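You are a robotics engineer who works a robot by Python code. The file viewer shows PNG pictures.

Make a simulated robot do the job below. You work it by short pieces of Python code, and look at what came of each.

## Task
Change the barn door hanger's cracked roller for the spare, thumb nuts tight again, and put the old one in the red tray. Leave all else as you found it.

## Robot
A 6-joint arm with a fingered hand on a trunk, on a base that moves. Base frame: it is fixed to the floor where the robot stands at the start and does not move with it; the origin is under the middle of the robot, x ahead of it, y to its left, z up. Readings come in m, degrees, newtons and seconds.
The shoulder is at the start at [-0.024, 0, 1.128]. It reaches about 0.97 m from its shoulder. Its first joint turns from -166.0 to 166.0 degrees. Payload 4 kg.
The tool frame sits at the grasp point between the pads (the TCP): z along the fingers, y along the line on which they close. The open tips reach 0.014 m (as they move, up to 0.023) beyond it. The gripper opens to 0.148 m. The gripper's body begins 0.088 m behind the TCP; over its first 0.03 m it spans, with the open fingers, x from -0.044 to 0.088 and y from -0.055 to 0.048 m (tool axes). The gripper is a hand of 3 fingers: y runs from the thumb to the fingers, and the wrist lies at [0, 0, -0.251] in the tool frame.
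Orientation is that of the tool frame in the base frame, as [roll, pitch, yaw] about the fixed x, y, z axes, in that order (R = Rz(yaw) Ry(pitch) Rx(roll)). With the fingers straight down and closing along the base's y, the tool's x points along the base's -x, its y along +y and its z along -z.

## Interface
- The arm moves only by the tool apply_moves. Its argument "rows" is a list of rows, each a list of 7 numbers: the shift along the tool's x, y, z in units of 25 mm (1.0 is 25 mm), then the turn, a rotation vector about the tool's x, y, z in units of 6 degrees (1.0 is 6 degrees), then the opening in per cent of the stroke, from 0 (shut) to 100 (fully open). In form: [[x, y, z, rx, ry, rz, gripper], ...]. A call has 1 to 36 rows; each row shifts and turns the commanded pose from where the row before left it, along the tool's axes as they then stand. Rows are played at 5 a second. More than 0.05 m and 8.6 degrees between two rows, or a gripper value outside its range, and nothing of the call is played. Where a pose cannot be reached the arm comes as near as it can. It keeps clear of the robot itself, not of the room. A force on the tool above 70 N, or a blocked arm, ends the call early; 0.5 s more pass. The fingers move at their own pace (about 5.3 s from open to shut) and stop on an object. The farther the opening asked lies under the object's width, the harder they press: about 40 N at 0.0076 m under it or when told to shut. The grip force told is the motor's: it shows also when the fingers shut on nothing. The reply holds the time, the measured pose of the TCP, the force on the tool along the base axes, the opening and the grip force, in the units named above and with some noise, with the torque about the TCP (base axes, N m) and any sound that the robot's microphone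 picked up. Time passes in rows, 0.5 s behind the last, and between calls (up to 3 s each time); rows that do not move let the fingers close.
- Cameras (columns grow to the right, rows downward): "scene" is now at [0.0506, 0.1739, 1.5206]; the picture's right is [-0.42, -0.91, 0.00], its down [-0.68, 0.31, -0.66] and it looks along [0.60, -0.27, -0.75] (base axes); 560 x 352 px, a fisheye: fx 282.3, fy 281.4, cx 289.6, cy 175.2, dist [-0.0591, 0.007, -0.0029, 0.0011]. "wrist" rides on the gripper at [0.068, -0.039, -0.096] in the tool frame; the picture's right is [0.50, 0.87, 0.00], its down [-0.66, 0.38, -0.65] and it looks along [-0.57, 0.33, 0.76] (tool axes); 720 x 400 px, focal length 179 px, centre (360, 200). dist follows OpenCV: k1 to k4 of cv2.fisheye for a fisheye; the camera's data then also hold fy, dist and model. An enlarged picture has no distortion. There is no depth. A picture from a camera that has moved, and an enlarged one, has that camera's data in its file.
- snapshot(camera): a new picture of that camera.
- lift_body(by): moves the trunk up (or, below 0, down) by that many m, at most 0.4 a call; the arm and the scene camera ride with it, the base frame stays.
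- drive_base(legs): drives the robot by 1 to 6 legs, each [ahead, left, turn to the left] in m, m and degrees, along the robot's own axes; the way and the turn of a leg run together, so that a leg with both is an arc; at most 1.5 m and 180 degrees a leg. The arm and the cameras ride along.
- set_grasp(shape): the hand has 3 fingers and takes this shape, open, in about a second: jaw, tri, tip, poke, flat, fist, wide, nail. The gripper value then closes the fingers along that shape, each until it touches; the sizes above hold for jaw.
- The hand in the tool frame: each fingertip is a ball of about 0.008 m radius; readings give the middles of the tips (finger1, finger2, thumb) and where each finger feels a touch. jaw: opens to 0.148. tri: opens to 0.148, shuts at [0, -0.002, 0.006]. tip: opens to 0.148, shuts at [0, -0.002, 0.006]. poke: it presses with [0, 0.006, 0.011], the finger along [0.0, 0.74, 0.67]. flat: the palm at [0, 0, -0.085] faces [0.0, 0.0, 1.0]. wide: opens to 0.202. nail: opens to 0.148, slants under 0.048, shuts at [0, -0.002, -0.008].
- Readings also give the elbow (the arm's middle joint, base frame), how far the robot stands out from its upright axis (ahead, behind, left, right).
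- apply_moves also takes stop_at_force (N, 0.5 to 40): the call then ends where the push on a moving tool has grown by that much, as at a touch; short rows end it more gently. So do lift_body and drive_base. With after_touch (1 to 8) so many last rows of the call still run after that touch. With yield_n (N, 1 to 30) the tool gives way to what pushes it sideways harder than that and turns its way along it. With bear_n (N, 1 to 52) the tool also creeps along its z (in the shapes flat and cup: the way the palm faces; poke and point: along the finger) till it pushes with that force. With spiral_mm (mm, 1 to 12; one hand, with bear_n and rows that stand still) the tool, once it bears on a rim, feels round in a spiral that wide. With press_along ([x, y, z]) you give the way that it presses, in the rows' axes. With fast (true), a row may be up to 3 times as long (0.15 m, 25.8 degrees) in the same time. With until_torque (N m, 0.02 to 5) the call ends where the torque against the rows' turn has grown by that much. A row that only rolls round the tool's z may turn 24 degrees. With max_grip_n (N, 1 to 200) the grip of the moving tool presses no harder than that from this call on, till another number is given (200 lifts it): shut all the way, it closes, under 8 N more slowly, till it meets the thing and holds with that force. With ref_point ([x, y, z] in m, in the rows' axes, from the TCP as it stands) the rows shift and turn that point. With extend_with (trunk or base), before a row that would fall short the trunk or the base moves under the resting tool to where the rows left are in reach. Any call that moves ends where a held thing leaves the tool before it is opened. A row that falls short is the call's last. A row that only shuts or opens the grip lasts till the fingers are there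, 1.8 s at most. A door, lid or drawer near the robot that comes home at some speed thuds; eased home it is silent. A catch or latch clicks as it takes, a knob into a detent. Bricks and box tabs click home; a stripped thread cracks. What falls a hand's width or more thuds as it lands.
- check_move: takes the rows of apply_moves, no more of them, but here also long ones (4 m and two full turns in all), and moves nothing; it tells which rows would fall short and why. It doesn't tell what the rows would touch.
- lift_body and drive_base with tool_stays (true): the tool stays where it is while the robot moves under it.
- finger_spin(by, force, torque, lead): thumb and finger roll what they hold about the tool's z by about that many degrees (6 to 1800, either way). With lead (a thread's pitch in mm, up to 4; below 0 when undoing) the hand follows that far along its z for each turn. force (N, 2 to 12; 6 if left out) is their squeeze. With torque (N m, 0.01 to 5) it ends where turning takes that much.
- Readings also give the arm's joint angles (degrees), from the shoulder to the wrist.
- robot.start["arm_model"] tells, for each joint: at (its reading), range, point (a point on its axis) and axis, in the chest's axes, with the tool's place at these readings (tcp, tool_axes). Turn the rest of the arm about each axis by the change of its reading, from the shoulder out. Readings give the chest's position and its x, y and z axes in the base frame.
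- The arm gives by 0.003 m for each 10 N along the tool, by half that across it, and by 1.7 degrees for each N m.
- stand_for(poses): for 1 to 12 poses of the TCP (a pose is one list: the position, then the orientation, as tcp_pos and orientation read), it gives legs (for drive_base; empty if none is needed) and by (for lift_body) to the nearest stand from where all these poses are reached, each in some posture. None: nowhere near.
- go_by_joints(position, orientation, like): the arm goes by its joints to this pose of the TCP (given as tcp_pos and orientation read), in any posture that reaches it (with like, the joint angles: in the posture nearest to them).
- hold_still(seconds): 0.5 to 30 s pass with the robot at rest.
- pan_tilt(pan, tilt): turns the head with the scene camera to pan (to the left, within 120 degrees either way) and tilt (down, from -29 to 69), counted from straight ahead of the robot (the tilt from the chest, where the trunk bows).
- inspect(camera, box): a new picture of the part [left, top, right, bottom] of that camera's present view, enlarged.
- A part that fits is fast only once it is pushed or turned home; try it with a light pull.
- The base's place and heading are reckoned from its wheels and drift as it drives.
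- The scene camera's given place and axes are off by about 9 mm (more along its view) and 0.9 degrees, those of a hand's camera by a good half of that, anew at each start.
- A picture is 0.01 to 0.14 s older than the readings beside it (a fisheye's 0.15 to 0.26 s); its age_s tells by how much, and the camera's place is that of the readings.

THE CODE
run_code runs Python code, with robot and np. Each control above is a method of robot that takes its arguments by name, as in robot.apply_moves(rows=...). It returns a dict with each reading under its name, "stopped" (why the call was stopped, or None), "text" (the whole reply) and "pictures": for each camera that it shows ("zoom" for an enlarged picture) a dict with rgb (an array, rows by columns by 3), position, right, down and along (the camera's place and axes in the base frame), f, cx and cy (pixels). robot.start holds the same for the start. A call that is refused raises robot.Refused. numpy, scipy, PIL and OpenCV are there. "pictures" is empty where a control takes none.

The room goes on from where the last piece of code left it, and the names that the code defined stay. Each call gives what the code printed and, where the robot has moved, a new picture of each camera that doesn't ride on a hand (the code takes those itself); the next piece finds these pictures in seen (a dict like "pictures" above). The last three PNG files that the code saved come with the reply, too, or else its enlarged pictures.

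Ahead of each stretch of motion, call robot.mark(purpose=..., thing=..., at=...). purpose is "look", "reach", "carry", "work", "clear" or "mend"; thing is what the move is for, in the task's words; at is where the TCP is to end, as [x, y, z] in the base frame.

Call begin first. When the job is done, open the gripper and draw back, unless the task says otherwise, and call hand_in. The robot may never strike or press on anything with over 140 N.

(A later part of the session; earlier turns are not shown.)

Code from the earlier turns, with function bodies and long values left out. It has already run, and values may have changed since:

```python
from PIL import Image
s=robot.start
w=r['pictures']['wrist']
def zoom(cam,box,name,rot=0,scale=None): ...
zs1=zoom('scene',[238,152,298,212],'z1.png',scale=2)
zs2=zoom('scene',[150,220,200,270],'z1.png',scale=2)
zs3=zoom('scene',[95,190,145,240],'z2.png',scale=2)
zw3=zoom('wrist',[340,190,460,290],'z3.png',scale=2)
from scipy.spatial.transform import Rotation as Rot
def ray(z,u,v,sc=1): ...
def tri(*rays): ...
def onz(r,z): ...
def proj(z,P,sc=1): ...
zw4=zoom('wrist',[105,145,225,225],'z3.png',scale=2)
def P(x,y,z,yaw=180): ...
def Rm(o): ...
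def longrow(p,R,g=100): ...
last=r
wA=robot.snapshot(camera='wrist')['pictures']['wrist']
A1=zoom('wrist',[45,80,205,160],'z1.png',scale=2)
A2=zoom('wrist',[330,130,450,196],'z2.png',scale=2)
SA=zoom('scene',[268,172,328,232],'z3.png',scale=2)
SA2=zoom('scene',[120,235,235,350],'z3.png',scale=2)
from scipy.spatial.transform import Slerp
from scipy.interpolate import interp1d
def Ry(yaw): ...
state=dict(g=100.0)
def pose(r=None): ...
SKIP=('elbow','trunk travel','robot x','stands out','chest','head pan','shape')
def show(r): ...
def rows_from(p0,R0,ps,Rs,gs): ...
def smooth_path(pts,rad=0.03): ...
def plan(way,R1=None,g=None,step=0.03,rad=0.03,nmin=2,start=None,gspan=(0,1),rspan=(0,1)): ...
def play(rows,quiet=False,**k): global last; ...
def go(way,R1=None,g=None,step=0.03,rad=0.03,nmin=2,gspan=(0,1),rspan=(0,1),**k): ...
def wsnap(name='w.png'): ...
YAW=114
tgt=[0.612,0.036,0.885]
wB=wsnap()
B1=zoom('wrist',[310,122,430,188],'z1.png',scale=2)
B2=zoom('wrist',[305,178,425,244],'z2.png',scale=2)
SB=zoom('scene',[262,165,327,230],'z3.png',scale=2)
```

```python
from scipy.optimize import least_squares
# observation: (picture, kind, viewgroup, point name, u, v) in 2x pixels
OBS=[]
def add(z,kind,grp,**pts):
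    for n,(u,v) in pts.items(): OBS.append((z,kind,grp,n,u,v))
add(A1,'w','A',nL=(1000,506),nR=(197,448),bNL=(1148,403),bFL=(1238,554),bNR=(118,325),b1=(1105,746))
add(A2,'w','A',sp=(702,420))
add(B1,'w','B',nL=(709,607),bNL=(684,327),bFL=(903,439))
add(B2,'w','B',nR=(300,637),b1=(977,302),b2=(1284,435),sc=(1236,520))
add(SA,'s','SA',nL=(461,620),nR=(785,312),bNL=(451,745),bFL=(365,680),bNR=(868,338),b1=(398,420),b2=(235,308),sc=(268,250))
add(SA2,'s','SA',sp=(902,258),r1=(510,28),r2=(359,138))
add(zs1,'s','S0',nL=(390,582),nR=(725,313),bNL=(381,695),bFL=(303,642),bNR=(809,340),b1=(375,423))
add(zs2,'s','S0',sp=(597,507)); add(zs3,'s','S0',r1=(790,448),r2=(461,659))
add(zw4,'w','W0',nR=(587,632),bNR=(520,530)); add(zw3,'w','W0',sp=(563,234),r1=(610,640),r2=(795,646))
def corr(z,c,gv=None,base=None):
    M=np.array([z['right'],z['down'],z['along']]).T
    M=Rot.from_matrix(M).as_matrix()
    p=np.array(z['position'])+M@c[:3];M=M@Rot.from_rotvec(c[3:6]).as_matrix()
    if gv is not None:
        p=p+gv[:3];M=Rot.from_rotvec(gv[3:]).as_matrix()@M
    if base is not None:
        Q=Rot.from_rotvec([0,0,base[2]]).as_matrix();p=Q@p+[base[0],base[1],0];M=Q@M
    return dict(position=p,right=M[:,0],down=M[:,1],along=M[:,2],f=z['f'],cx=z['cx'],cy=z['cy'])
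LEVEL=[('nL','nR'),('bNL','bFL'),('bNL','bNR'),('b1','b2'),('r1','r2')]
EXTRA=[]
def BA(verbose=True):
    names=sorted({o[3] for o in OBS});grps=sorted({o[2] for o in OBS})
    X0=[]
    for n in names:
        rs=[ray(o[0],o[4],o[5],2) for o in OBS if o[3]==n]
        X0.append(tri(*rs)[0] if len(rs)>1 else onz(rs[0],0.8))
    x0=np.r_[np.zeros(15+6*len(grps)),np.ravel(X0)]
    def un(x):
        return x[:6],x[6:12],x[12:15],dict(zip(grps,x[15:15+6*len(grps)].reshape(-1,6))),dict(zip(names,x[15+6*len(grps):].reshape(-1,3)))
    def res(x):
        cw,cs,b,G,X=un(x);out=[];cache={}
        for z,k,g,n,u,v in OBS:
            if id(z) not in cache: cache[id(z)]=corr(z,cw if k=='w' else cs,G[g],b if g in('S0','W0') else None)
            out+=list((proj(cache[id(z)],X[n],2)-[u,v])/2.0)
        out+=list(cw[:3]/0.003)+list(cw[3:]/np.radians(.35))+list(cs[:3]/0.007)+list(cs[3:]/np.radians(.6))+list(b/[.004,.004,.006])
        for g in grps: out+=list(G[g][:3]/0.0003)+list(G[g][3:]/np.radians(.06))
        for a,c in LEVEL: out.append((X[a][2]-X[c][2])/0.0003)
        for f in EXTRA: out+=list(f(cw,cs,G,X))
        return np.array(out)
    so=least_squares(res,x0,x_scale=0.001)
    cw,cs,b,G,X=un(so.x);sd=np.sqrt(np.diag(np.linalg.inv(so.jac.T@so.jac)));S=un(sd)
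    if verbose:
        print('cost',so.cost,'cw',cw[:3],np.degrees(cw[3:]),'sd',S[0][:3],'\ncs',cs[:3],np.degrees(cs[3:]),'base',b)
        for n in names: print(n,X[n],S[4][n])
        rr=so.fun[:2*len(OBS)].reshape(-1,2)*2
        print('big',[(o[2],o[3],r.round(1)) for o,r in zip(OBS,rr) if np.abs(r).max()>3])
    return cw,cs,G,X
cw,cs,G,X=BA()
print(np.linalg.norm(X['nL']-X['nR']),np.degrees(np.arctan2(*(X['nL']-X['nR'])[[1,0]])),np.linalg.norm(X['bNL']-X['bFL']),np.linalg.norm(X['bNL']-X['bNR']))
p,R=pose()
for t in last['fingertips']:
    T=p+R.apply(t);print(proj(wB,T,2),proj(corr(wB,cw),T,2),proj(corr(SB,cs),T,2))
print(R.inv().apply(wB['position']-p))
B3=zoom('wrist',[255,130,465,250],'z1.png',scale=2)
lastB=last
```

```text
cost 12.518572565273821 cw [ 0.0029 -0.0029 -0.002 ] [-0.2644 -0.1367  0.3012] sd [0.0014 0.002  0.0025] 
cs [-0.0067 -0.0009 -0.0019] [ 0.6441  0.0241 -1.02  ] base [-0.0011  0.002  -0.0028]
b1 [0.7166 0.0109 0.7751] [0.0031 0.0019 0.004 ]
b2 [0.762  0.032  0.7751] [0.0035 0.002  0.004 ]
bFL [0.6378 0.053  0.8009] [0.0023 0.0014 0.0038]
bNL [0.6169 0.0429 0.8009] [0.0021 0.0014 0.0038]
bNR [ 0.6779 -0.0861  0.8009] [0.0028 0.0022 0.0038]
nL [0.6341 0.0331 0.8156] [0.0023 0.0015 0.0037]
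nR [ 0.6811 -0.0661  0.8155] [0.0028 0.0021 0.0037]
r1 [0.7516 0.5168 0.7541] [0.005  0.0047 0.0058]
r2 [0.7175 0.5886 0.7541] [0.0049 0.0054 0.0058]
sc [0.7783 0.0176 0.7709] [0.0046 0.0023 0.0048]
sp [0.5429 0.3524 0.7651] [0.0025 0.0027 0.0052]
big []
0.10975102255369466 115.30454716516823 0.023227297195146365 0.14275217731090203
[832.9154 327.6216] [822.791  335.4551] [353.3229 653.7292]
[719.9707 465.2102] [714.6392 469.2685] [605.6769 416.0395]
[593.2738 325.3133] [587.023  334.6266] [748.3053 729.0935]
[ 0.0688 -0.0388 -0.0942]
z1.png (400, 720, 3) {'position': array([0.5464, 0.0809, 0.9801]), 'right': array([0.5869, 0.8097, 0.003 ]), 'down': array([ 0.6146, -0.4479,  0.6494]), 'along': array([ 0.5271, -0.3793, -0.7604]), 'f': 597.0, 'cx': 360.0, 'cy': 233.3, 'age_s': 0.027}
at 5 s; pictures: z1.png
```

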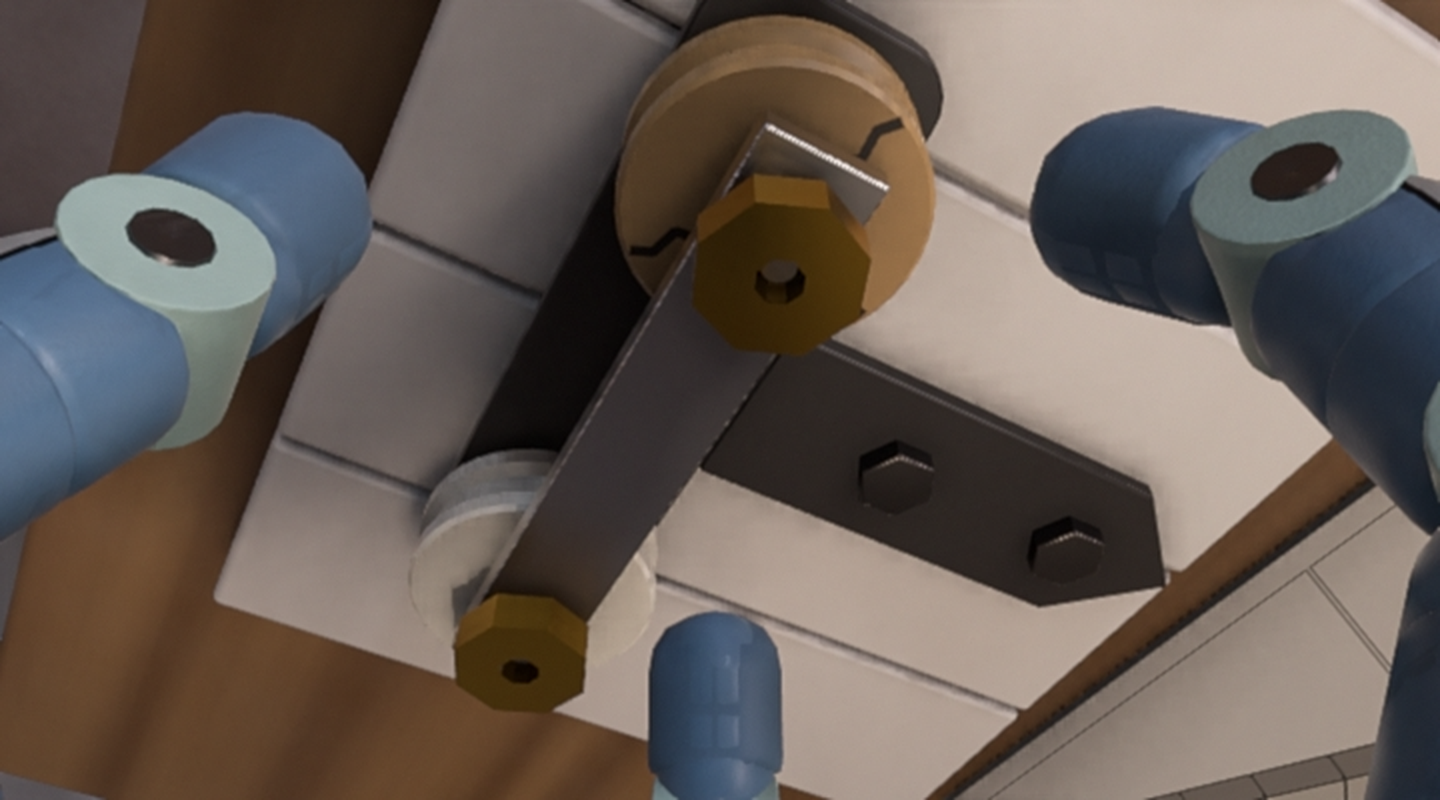

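```python
cB=corr(B1,cw,G['B'])
zt=X['nL'][2]
oc=[(664,465),(796,475),(872,567),(857,673),(750,740),(627,729),(550,646),(560,536)]
pp=np.array([onz(ray(cB,u,v,2),zt) for u,v in oc]);c=pp.mean(0);print(c,np.linalg.norm(pp-c,axis=1),np.degrees(np.arctan2((pp-c)[:,1],(pp-c)[:,0])))
def zbelow(z,P,u,v):
    return tri(ray(z,u,v,2),(np.array(P),np.array([0,0,1.])))
print(zbelow(cB,pp[0],661,414),zbelow(cB,pp[1],790,425),'bar bottom',zbelow(cB,X['bNL'],684,300))
tgt=[0.634,0.033,0.838]
YAW=115.3
robot.mark(purpose='reach',thing='left thumb nut',at=[0.634,0.033,0.817])
go([[0.634,0.033,0.858],tgt],Ry(YAW),g=36,step=0.014)
lastC=last
C1=zoom('wrist',[290,140,430,218],'z1.png',scale=2)
C2=zoom('wrist',[280,200,420,278],'z2.png',scale=2)
SC=zoom('scene',[268,172,328,232],'z3.png',scale=2)
```

```text
[0.6341 0.0332 0.8156] [0.0147 0.0148 0.0147 0.0154 0.015  0.015  0.0148 0.0151] [ 160.8086  115.8977   69.9372   26.6912  -19.7657  -65.0791 -110.5626
 -155.0584]
(array([0.6202, 0.038 , 0.8064]), [0.0, 0.0]) (array([0.6277, 0.0466, 0.8067]), [0.0001, 0.0001]) bar bottom (array([0.617 , 0.043 , 0.7954]), [0.0001, 0.0001])
time: 7.0
tcp_pos: [0.6357, 0.0342, 0.8391]
orientation: [-179.8, 0.4, 115.2]
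wrist_force: [-0.8, -0.6, 0.7]
wrist_torque: [0.0, 0.01, 0.04]
grip_width: 0.0538
grasp_force: 0.2
fingertips: [[0.0283, 0.017, 0.0062], [-0.0296, 0.0172, 0.0056], [0.0003, -0.0353, 0.006]]
joint angles: [3.7, 40.5, 0.0, 97.1, 0.1, 35.1, -29.0]
joints allow a turn about the tool's z of: [200.0, -140.0]
--
z1.png (400, 720, 3) {'position': array([0.5717, 0.0809, 0.934 ]), 'right': array([ 0.5719,  0.8203, -0.0069]), 'down': array([ 0.6227, -0.4286,  0.6546]), 'along': array([ 0.534 , -0.3787, -0.7559]), 'f': 918.5, 'cx': 360.0, 'cy': 307.7, 'age_s': 0.037}
z2.png (400, 720, 3) {'position': array([0.5717, 0.0809, 0.934 ]), 'right': array([ 0.5719,  0.8203, -0.0069]), 'down': array([ 0.6227, -0.4286,  0.6546]), 'along': array([ 0.534 , -0.3787, -0.7559]), 'f': 918.5, 'cx': 411.3, 'cy': 0.0, 'age_s': 0.037}
z3.png (560, 560, 3) {'position': array([0.1796, 0.244 , 1.5206]), 'right': array([-0.4182, -0.9084,  0.    ]), 'down': array([-0.6844,  0.3151, -0.6575]), 'along': array([ 0.5973, -0.275 , -0.7534]), 'f': 2089.1, 'cx': 215.7, 'cy': 76.2, 'age_s': 0.218}
at 7 s; pictures: scene, z1.png, z2.png, z3.png
```

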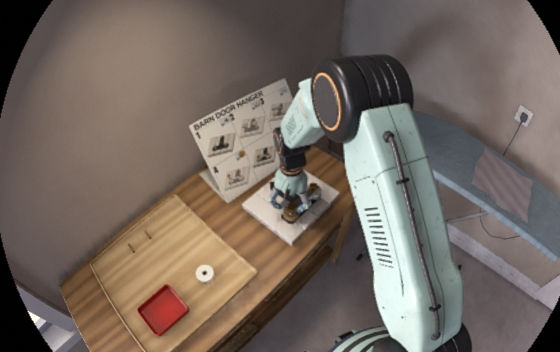

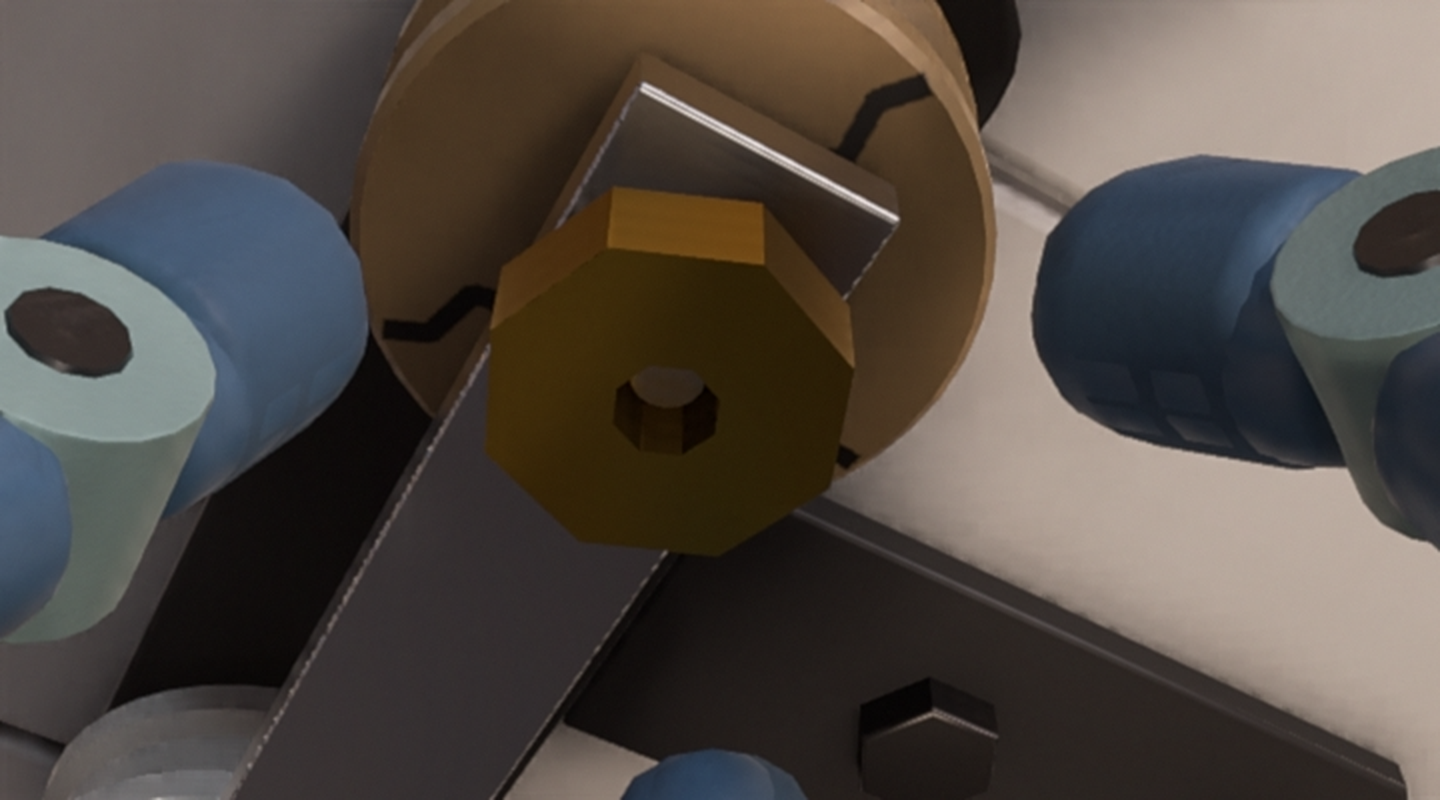

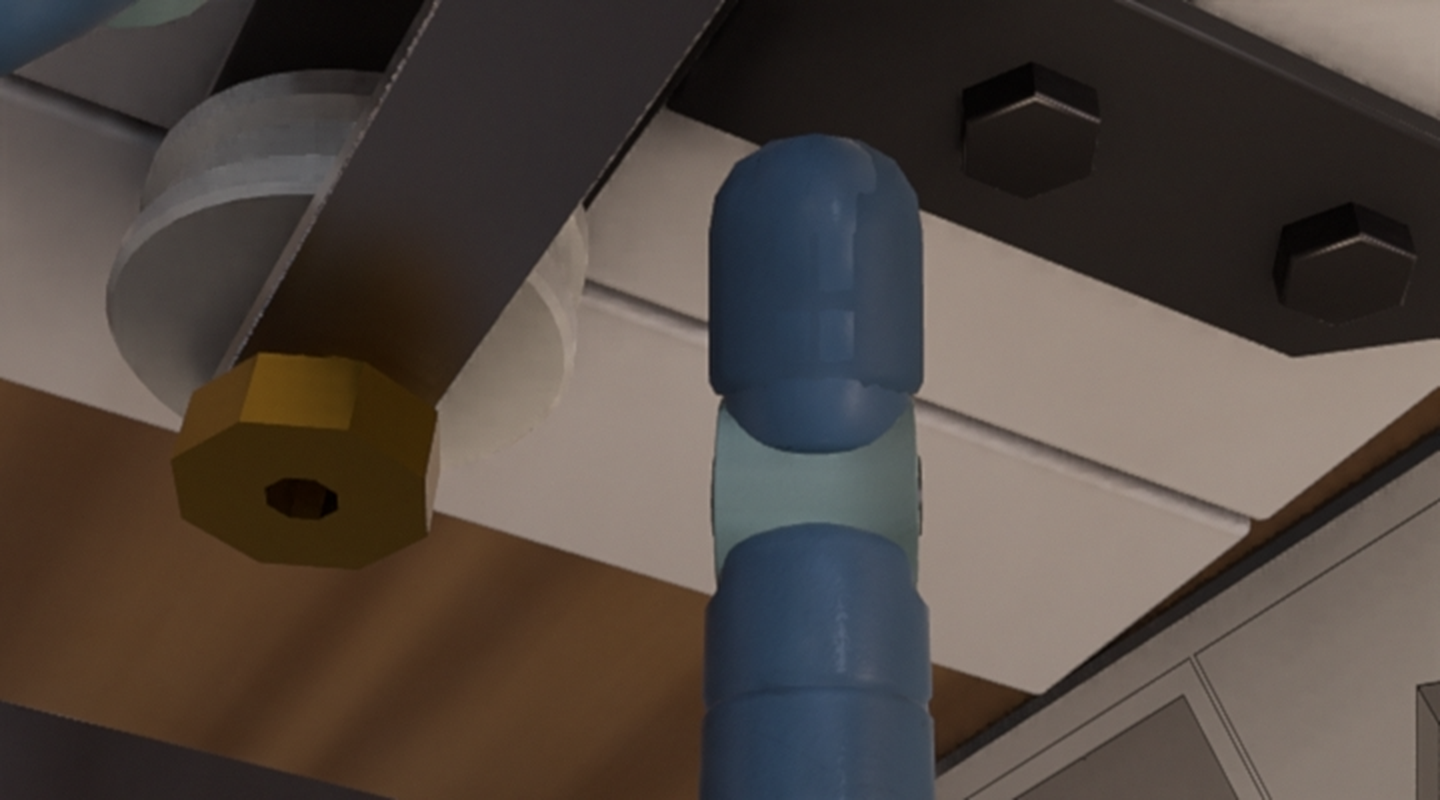

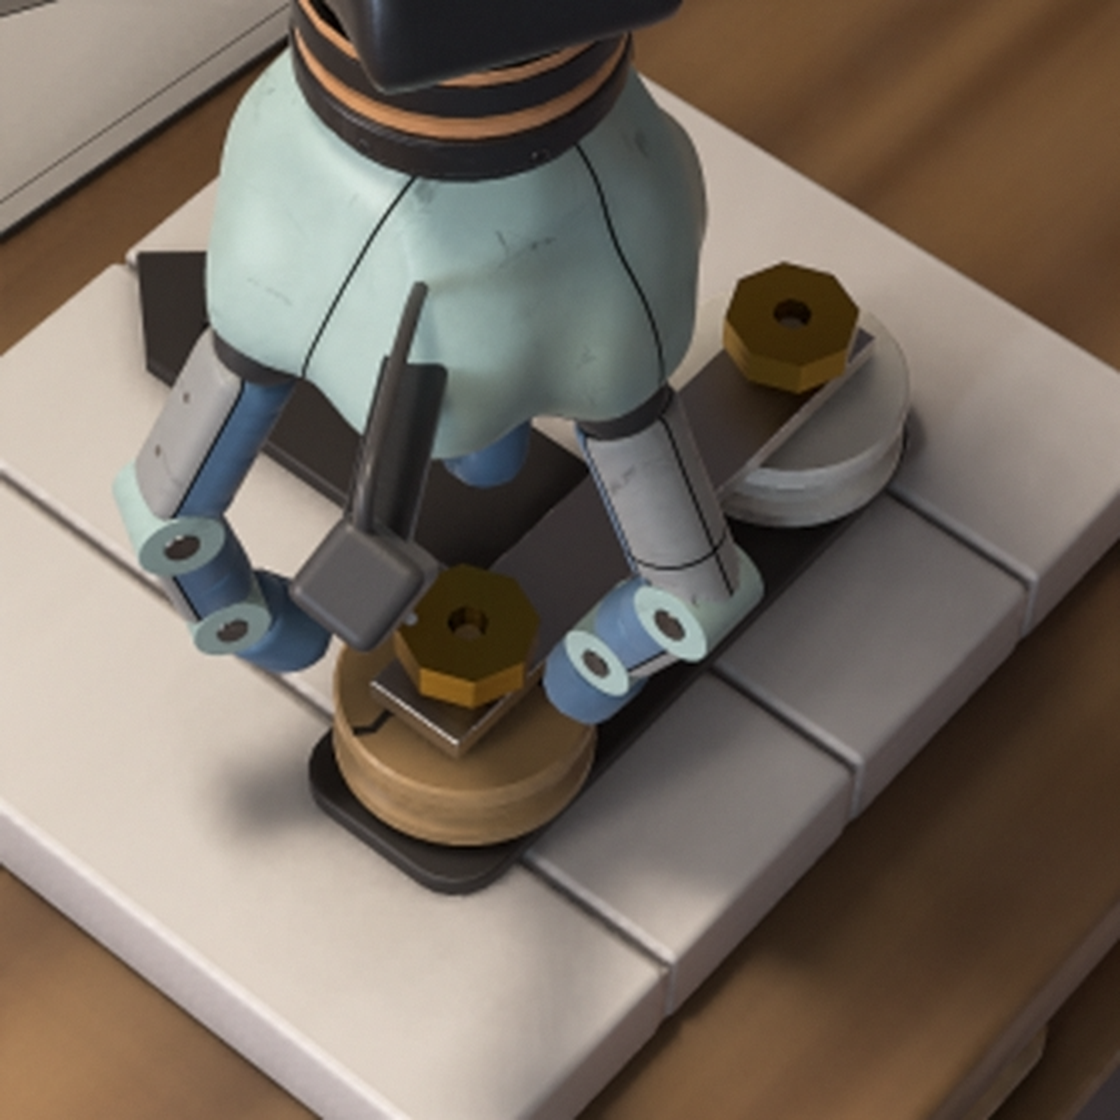

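```python
add(C1,'w','C',nL=(666,411),bNL=(643,88),bFL=(897,219))
add(C2,'w','C',nR=(301,499),b1=(1031,145),b2=(1346,278),sc=(1294,356))
add(SC,'s','SC',nL=(467,623),nR=(792,314),bNL=(457,747),bFL=(371,683),bNR=(875,340))
add(C1,'w','C',tC=(68,332),fC=(1415,232)); add(SC,'s','SC',tC=(596,663),fC=(232,630))
Rc=Rm(s['orientation']).inv()*Rot.from_matrix(np.array([w['right'],w['down'],w['along']]).T)
print(Rc.as_matrix().T)
th=np.arcsin(0.6525)
Mc=np.array([[.5,np.sqrt(.75),0],[-np.sqrt(.75)*np.cos(th),.5*np.cos(th),-np.sin(th)],[-np.sqrt(.75)*np.sin(th),.5*np.sin(th),np.cos(th)]]).T
Rc=Rot.from_matrix(Mc);pc=np.array([0.068,-0.0393,-0.096])
def campose(z):
    R=Rot.from_matrix(np.array([z['right'],z['down'],z['along']]).T)*Rc.inv()
    return z['position']-R.apply(pc),R
for z in (w,wA,wB,C1):
    p,R=campose(z);print(p,R.as_euler('xyz',degrees=True))
pC,RC=campose(C1)
def sym(cw,cs,G,X):
    a=RC.inv().apply(X['tC']-G['C'][:3]-pC);b=RC.inv().apply(X['fC']-G['C'][:3]-pC)
    return [((a+b)@Mc[:,0]+0.002)/0.001]
EXTRA[:]=[sym]
cw,cs,G,X=BA()
print(np.linalg.norm(X['nL']-X['nR']),np.degrees(np.arctan2(*(X['nL']-X['nR'])[[1,0]])),np.linalg.norm(X['bNL']-X['bFL']),np.linalg.norm(X['bNL']-X['bNR']))
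from PIL import ImageDraw
def overlay(z,c,tips,name,pts=(),circles=()):
    im=Image.fromarray(z['rgb']);im=im.resize((im.width*2,im.height*2),Image.LANCZOS);d=ImageDraw.Draw(im)
    zc=corr(z,c)
    if tips is not None:
        p,R=campose(z)
        for t in tips:
            T=p+R.apply(t);v=T-zc['position'];v/=np.linalg.norm(v);a=np.cross(v,[0,0,1]);a/=np.linalg.norm(a);b=np.cross(v,a)
            d.line([tuple(proj(zc,T+0.008*(a*np.cos(k)+b*np.sin(k)),2)) for k in np.linspace(0,2*np.pi,40)],fill=(0,255,0))
    for P_ in pts:
        u,v=proj(zc,P_,2);d.line([(u-6,v),(u+6,v)],fill=(255,0,0));d.line([(u,v-6),(u,v+6)],fill=(255,0,0))
    for P_,r_ in circles:
        d.line([tuple(proj(zc,np.array(P_)+r_*np.array([np.cos(k),np.sin(k),0]),2)) for k in np.linspace(0,2*np.pi,60)],fill=(0,255,255))
    im.save(name)
overlay(C1,cw,lastC['fingertips'],'z1.png')
```

```text
[[ 0.4999  0.8661 -0.002 ]
 [-0.6576  0.378  -0.6517]
 [-0.5637  0.327   0.7585]]
[0.3672 0.1924 0.9595] [179.9335  -0.0116 179.991 ]
[0.4968 0.2628 0.9596] [179.9627   0.0463 179.9674]
[0.6099 0.0353 0.8838] [179.969   -0.2884 114.0634]
[0.636  0.0353 0.8382] [-179.7375    0.3385  115.1176]
cost 24.406585204035654 cw [-0.0007 -0.002  -0.0022] [-0.0853 -0.2387  0.6868] sd [0.0007 0.0019 0.0023] 
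cs [-0.0036 -0.0002  0.0055] [ 0.6469  0.0303 -0.655 ] base [-0.0004  0.0037 -0.0035]
b1 [0.7135 0.0086 0.7769] [0.0018 0.0015 0.0033]
b2 [0.7587 0.0293 0.7769] [0.0021 0.0015 0.0033]
bFL [0.6356 0.0507 0.8026] [0.0014 0.001  0.0032]
bNL [0.6149 0.0408 0.8026] [0.0012 0.001  0.0032]
bNR [ 0.6742 -0.0871  0.8026] [0.0015 0.0018 0.0032]
fC [0.6276 0.0832 0.8502] [0.0016 0.0009 0.0034]
nL [0.6319 0.0309 0.8173] [0.0013 0.0011 0.0032]
nR [ 0.6775 -0.0674  0.8172] [0.0015 0.0017 0.0032]
r1 [0.7527 0.5101 0.7559] [0.0043 0.0032 0.0051]
r2 [0.7194 0.5816 0.7559] [0.0042 0.0038 0.0051]
sc [0.775  0.0149 0.7725] [0.0029 0.0017 0.0037]
sp [0.5431 0.3475 0.7688] [0.0022 0.0016 0.0046]
tC [0.5913 0.0227 0.851 ] [0.0011 0.0011 0.0031]
big [('SC', 'bNL', array([-0.5, -3. ]))]
0.10836059085561425 114.86415420010306 0.022992541939266076 0.14106723493863574
at 7 s; pictures: z1.png
```

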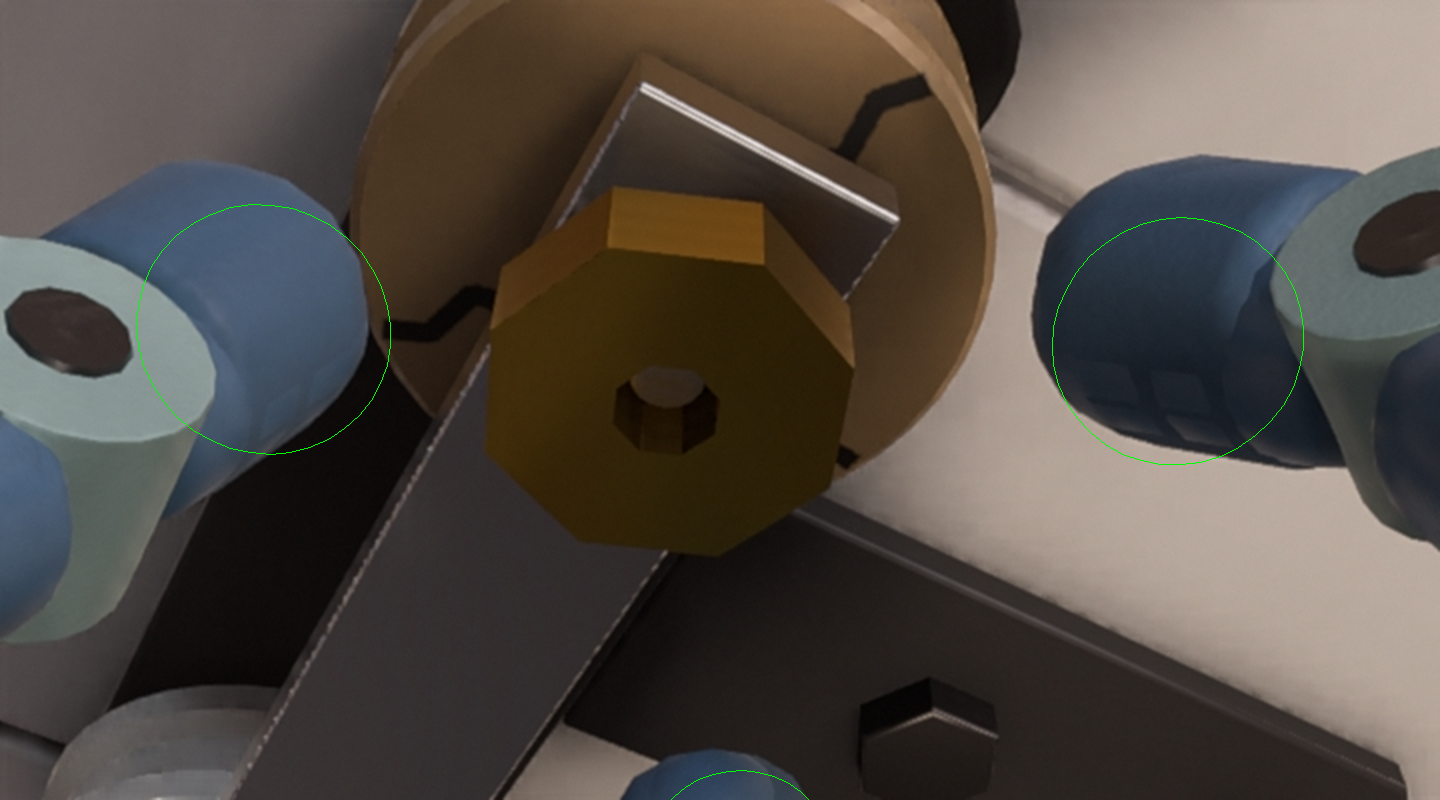

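```python
TIPS=[(C1,lastC['fingertips'][2],(232,302),(10,12)),(C1,lastC['fingertips'][0],(1167,298),(10,12)),(C2,lastC['fingertips'][1],(816,236),(2,8)),
      (C2,[-0.062*.866,0.031,-0.03],(818,740),(2,1000))]
def tipres(cw,cs,G,X):
    out=[]
    for z,t,uv,sg in TIPS:
        p,R=campose(z);out+=list((proj(corr(z,cw),p+R.apply(t),2)-uv)/sg)
    return out
EXTRA[:]=[tipres]
OBS[:]=[o for o in OBS if o[3]!='fC']
cw,cs,G,X=BA();print(np.array(tipres(cw,cs,G,X)))
print(np.linalg.norm(X['nL']-X['nR']),np.degrees(np.arctan2(*(X['nL']-X['nR'])[[1,0]])),np.linalg.norm(X['bNL']-X['bFL']),np.linalg.norm(X['bNL']-X['bNR']))
for g in G: print(g,G[g][:3],np.degrees(G[g][3:]))
overlay(C1,cw,lastC['fingertips'],'z1.png')
```

```text
cost 25.061152719004834 cw [ 0.0017 -0.0004 -0.0014] [-0.0985 -0.3028  0.5052] sd [0.0004 0.0005 0.0011] 
cs [-0.0074 -0.0028 -0.0021] [ 0.6476  0.1355 -0.8352] base [-0.0019  0.0023 -0.0032]
b1 [0.7179 0.0086 0.7752] [0.0014 0.001  0.0018]
b2 [0.7635 0.0297 0.7752] [0.0017 0.0009 0.0018]
bFL [0.6392 0.0511 0.8011] [0.001  0.0006 0.0016]
bNL [0.6182 0.0411 0.8011] [0.0009 0.0006 0.0016]
bNR [ 0.6786 -0.0886  0.8012] [0.0011 0.0013 0.0016]
nL [0.6354 0.0311 0.816 ] [0.001  0.0007 0.0016]
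nR [ 0.6818 -0.0684  0.816 ] [0.0011 0.0012 0.0016]
r1 [0.7566 0.5159 0.7526] [0.0035 0.0028 0.0039]
r2 [0.7227 0.5881 0.7526] [0.0033 0.0033 0.0039]
sc [0.7801 0.015  0.7706] [0.0025 0.0012 0.0025]
sp [0.5454 0.3514 0.7653] [0.0017 0.0014 0.0033]
tC [0.5941 0.0232 0.8509] [0.0008 0.0009 0.0016]
big []
[-0.2277  0.0358 -2.0741  1.6115 -0.012  -0.3741  0.3812  0.0753]
0.10983266161741836 114.97968877571832 0.023273068970749648 0.14304647428185213
A [-0.0001 -0.0001 -0.0002] [-0.0069  0.0344 -0.0237]
B [0.0003 0.0004 0.0001] [ 0.0454 -0.0238  0.0406]
C [-0.0002 -0.0003 -0.0001] [-0.0141  0.0231 -0.0111]
S0 [ 0.      0.     -0.0001] [-0.0269  0.0249  0.0248]
SA [-0.0001 -0.0001  0.0001] [-0.0075 -0.0004 -0.0419]
SC [ 0.0001  0.     -0.    ] [ 0.0257 -0.0277  0.0225]
W0 [-0.0001 -0.      0.0002] [ 0.003  -0.0481 -0.0264]
at 7 s; pictures: z1.png
```

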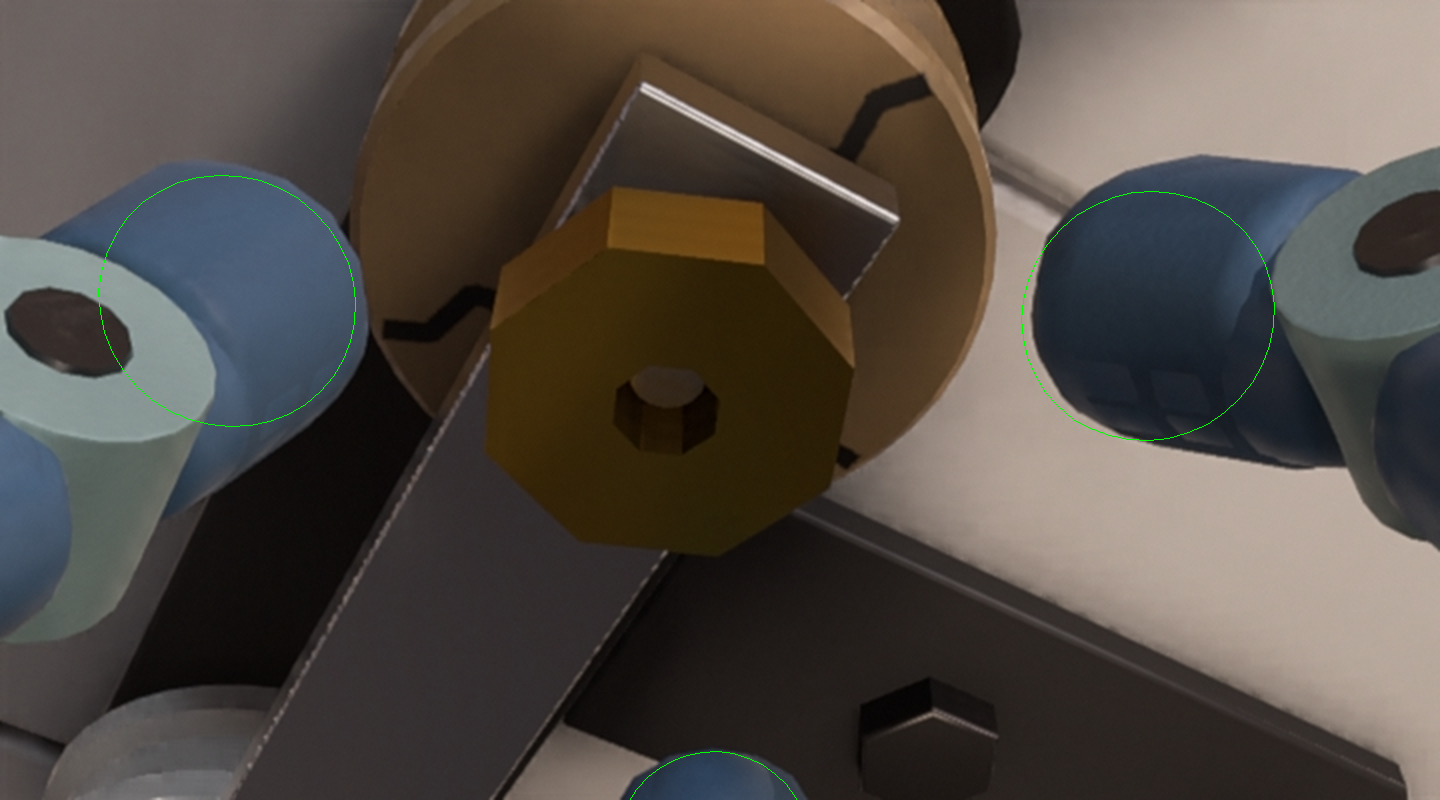

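```python
def now():
    z=robot.snapshot(camera='wrist')['pictures']['wrist'];return campose(z)
def pose(r=None): return now()
def where():
    p,R=now();print('campose',p,R.as_euler('xyz',degrees=True));return p,R
YAW=115.0
tgt=np.array([0.6354,0.0311,0.8176])
robot.mark(purpose='reach',thing='left thumb nut',at=tgt.tolist())
go([tgt+[0,0,.008],tgt],Ry(YAW),g=28,step=0.007,stop_at_force=5)
where()
D1=zoom('wrist',[290,150,430,228],'z1.png',scale=2)
overlay(D1,cw,last['fingertips'],'z1.png',pts=[X['nL'],X['bNL'],X['bFL']],circles=[(campose(D1)[0]*[1,1,0]+[0,0,X['nL'][2]],0.015)])
```

```text
time: 8.2
tcp_pos: [0.6344, 0.0285, 0.8179]
orientation: [179.7, 0.2, 115.2]
wrist_force: [0.4, -0.1, 4.6]
wrist_torque: [-0.06, -0.12, 0.0]
grip_width: 0.0412
grasp_force: 0.1
fingertips: [[0.0239, 0.014, 0.0062], [-0.0245, 0.014, 0.0064], [0.0005, -0.0289, 0.0058]]
touch: [-, [-0.0254, 0.0101, 0.0151], -]
joint angles: [4.3, 42.7, 0.0, 97.0, 1.1, 32.8, -30.5]
joints allow a turn about the tool's z of: [200.0, -140.0]
--
campose [0.636  0.0289 0.8182] [179.8338   0.1845 115.0798]
z1.png (400, 720, 3) {'position': array([0.5712, 0.074 , 0.9139]), 'right': array([0.5724, 0.82  , 0.0009]), 'down': array([ 0.6187, -0.4327,  0.6557]), 'along': array([ 0.538 , -0.3748, -0.755 ]), 'f': 918.5, 'cx': 360.0, 'cy': 256.4, 'age_s': 0.037}
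at 8 s; pictures: scene, z1.png
```

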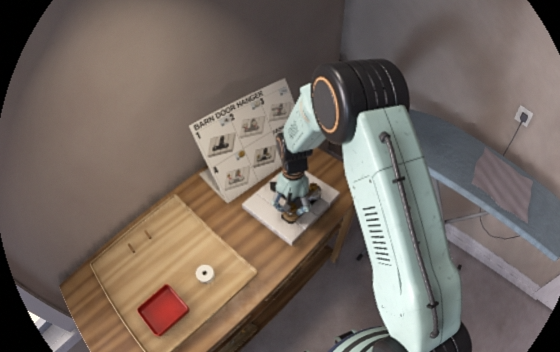

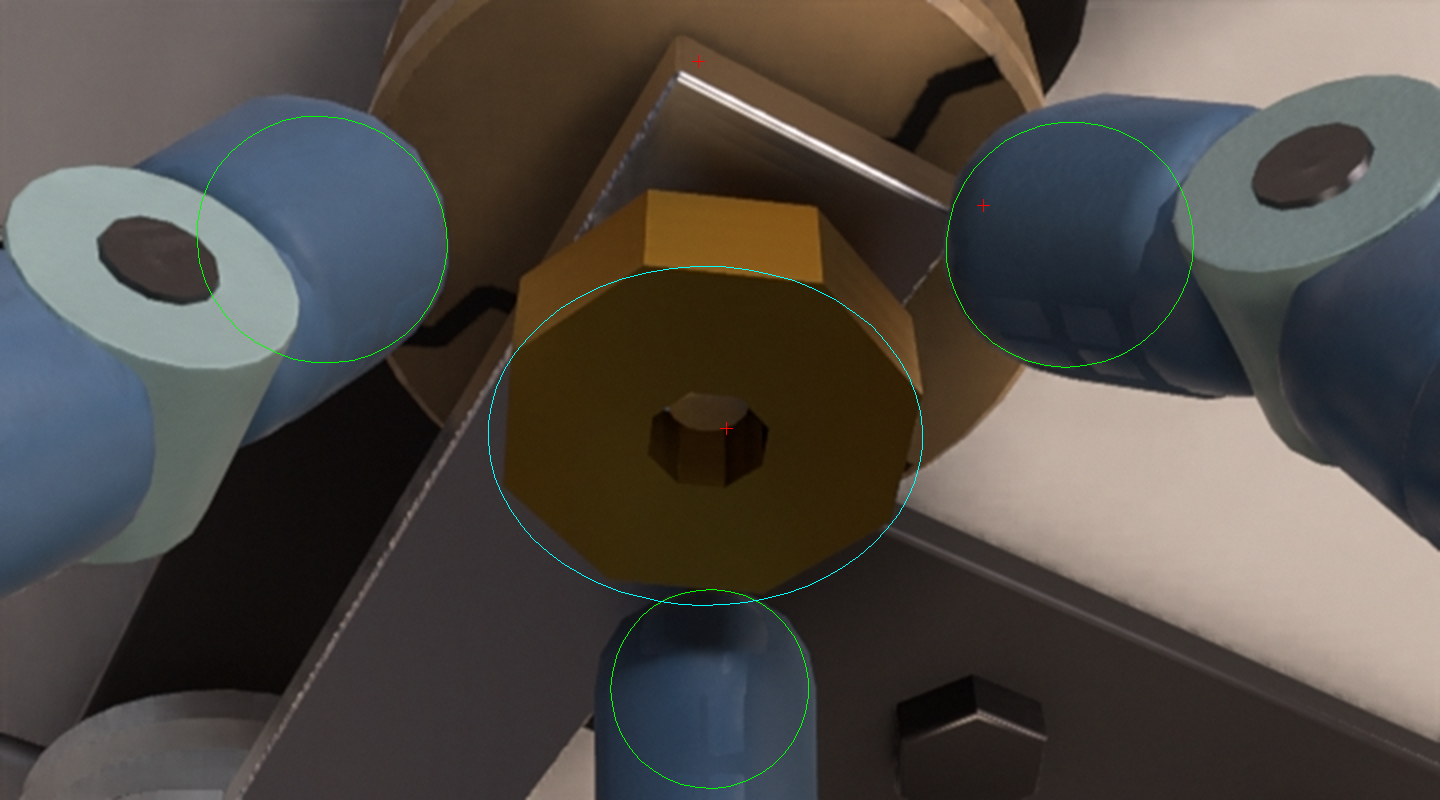

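```python
def rel(d,g=None,n=1,rz=0,**k):
    R=Rm(last['orientation']);g=state['g'] if g is None else g
    v=R.inv().apply(np.array(d,float))/0.025/n
    return play([[*map(float,v),0,0,rz/6/n,g]]*n,**k)
robot.mark(purpose='work',thing='left thumb nut',at=[0.6354,0.0311,0.821])
rel([0,0,0.0022],g=25)
r=robot.finger_spin(by=-360,force=10,lead=-1.0);last=r;show(r)
where()
D2=zoom('wrist',[290,150,430,228],'z1.png',scale=2)
```

```text
time: 8.8
tcp_pos: [0.6352, 0.0301, 0.8183]
orientation: [-180.0, 0.0, 115.2]
wrist_force: [0.0, 0.0, -1.3]
wrist_torque: [0.0, 0.01, 0.0]
grip_width: 0.0351
grasp_force: 0.1
fingertips: [[0.0186, 0.0105, 0.003], [-0.0155, 0.0085, 0.0024], [-0.0001, -0.019, 0.0041]]
touch: [[0.0132, 0.0069, 0.0026], [-0.0118, 0.0079, 0.0023], [0.0026, -0.0156, 0.0039]]
joint angles: [4.3, 42.7, 0.0, 96.9, 1.1, 32.9, -30.5]
joints allow a turn about the tool's z of: [200.0, -140.0]
--
time: 40.3
tcp_pos: [0.6346, 0.0305, 0.8198]
orientation: [-179.7, -0.4, 114.7]
wrist_force: [-0.2, -0.1, -0.8]
mean force: [-0.26, 0.06, 0.17]
wrist_torque: [-0.05, -0.02, -0.01]
grip_width: 0.0413
grasp_force: 0.0
fingertips: [[0.0253, 0.0144, 0.0059], [-0.0257, 0.0144, 0.0063], [-0.0002, -0.0287, 0.0059]]
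joint angles: [4.3, 42.7, 0.0, 96.7, 1.4, 33.6, -30.2]
fingers rolled: -360.0
strokes: 4
--
campose [0.6343 0.031  0.8202] [-179.7281   -0.2781  114.7069]
z1.png (400, 720, 3) {'position': array([0.5708, 0.0761, 0.9167]), 'right': array([ 0.5777,  0.8162, -0.0017]), 'down': array([ 0.6226, -0.4394,  0.6475]), 'along': array([ 0.5277, -0.3751, -0.762 ]), 'f': 918.5, 'cx': 360.0, 'cy': 256.4, 'age_s': 0.016}
at 40 s; pictures: scene, z1.png
```

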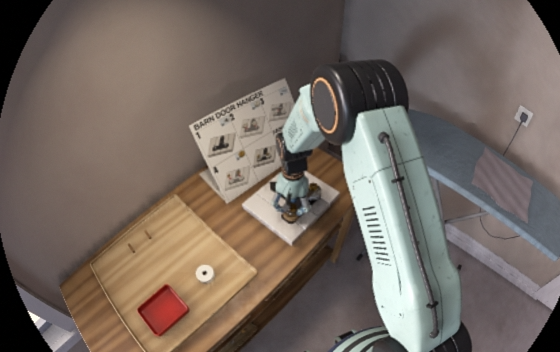

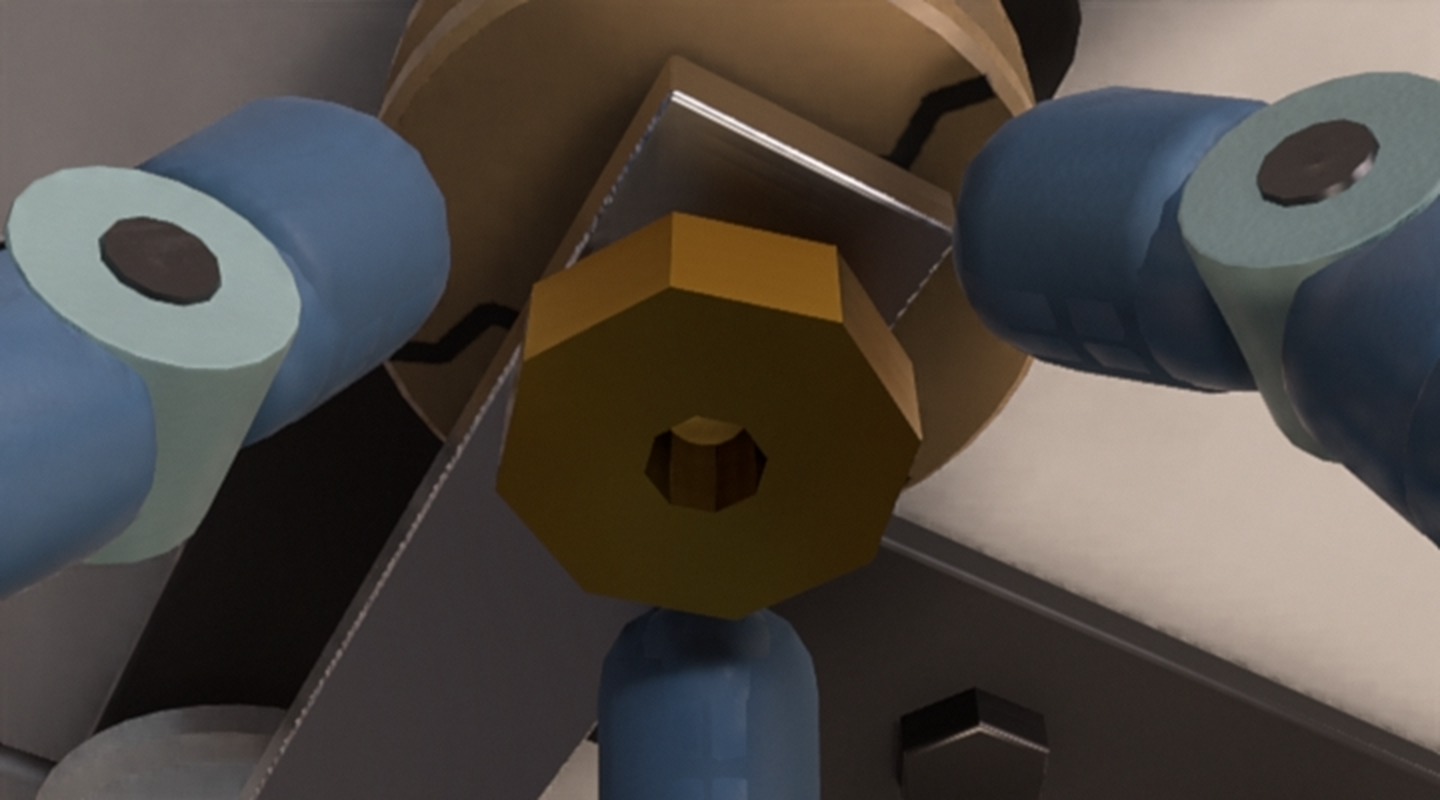

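```python
import time
t0=time.time()
robot.mark(purpose='work',thing='left thumb nut',at=[0.6354,0.0311,0.826])
r=robot.finger_spin(by=-1800,force=8,lead=-1.0); last=r; show(r); print(r['stopped'], time.time()-t0)
where()
D3=zoom('wrist',[290,150,430,228],'z1.png',scale=2)
```

```text
time: 106.1
tcp_pos: [0.6348, 0.032, 0.8227]
orientation: [179.6, -0.4, -124.8]
wrist_force: [0.1, -0.2, 0.7]
mean force: [-0.34, 0.02, -0.55]
wrist_torque: [0.03, 0.01, -0.02]
grip_width: 0.0349
grasp_force: 0.1
fingertips: [[0.0215, 0.0123, 0.0058], [-0.0221, 0.0116, 0.0055], [0.0004, -0.0254, 0.0064]]
joint angles: [4.1, 42.5, 0.0, 96.6, 0.8, 34.1, -150.1]
fingers rolled: -1020.0
strokes: 7
--
None 35.62873959541321
campose [0.6343 0.0322 0.8225] [ 179.6261   -0.3045 -124.7733]
z1.png (400, 720, 3) {'position': array([ 0.6286, -0.046 ,  0.9186]), 'right': array([-0.9965,  0.0833,  0.0083]), 'down': array([0.0685, 0.7556, 0.6514]), 'along': array([ 0.0479,  0.6498, -0.7586]), 'f': 918.5, 'cx': 360.0, 'cy': 256.4, 'age_s': 0.037}
at 106 s; pictures: scene, z1.png
```

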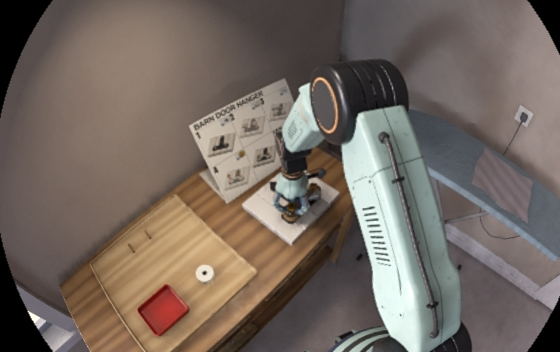

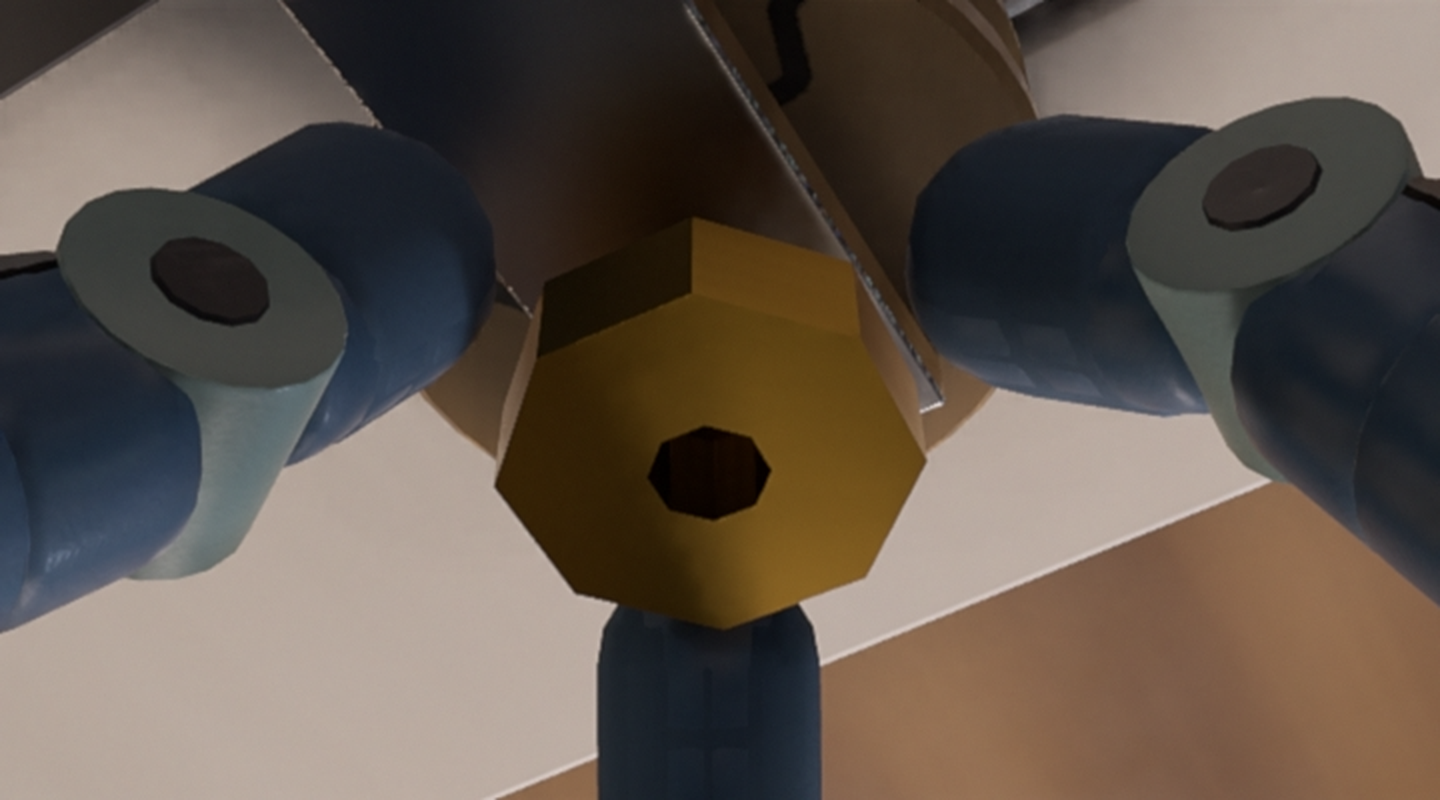

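```python
r=robot.finger_spin(by=-1800,force=8,lead=-1.0);last=r;show(r);print(r['stopped'])
where()
D4=zoom('wrist',[290,150,430,228],'z1.png',scale=2)
_=zoom('scene',[272,190,312,230],'z2.png',scale=2)
```

```text
time: 119.6
tcp_pos: [0.6356, 0.0297, 0.8269]
orientation: [179.7, -0.2, -124.5]
wrist_force: [0.1, 0.6, -0.5]
wrist_torque: [0.0, -0.01, 0.01]
grip_width: 0.0256
grasp_force: 7.8
fingertips: [[0.0165, 0.0102, 0.0065], [-0.0184, 0.0082, 0.0055], [0.0001, -0.02, 0.005]]
touch: [[0.0121, 0.0062, 0.0068], [-0.0122, 0.0085, 0.0044], [0.0004, -0.0139, 0.0047]]
joint angles: [4.1, 41.9, 0.0, 96.9, 0.8, 34.2, -150.2]
fingers rolled: -180.0
strokes: 2
stopped: it has come off its thread and is still held
--
it has come off its thread and is still held
campose [0.6343 0.0323 0.8276] [ 179.7291   -0.1964 -124.5445]
z1.png (400, 720, 3) {'position': array([ 0.6287, -0.046 ,  0.9236]), 'right': array([-0.9969,  0.0792,  0.0058]), 'down': array([0.0639, 0.7555, 0.6521]), 'along': array([ 0.0473,  0.6503, -0.7582]), 'f': 918.5, 'cx': 360.0, 'cy': 256.4, 'age_s': 0.035}
z2.png (560, 560, 3) {'position': array([0.1797, 0.244 , 1.5206]), 'right': array([-0.4182, -0.9084,  0.    ]), 'down': array([-0.6844,  0.3151, -0.6575]), 'along': array([ 0.5972, -0.2749, -0.7535]), 'f': 2089.1, 'cx': 261.5, 'cy': 17.6, 'age_s': 0.216}
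at 120 s; pictures: scene, z1.png, z2.png
```

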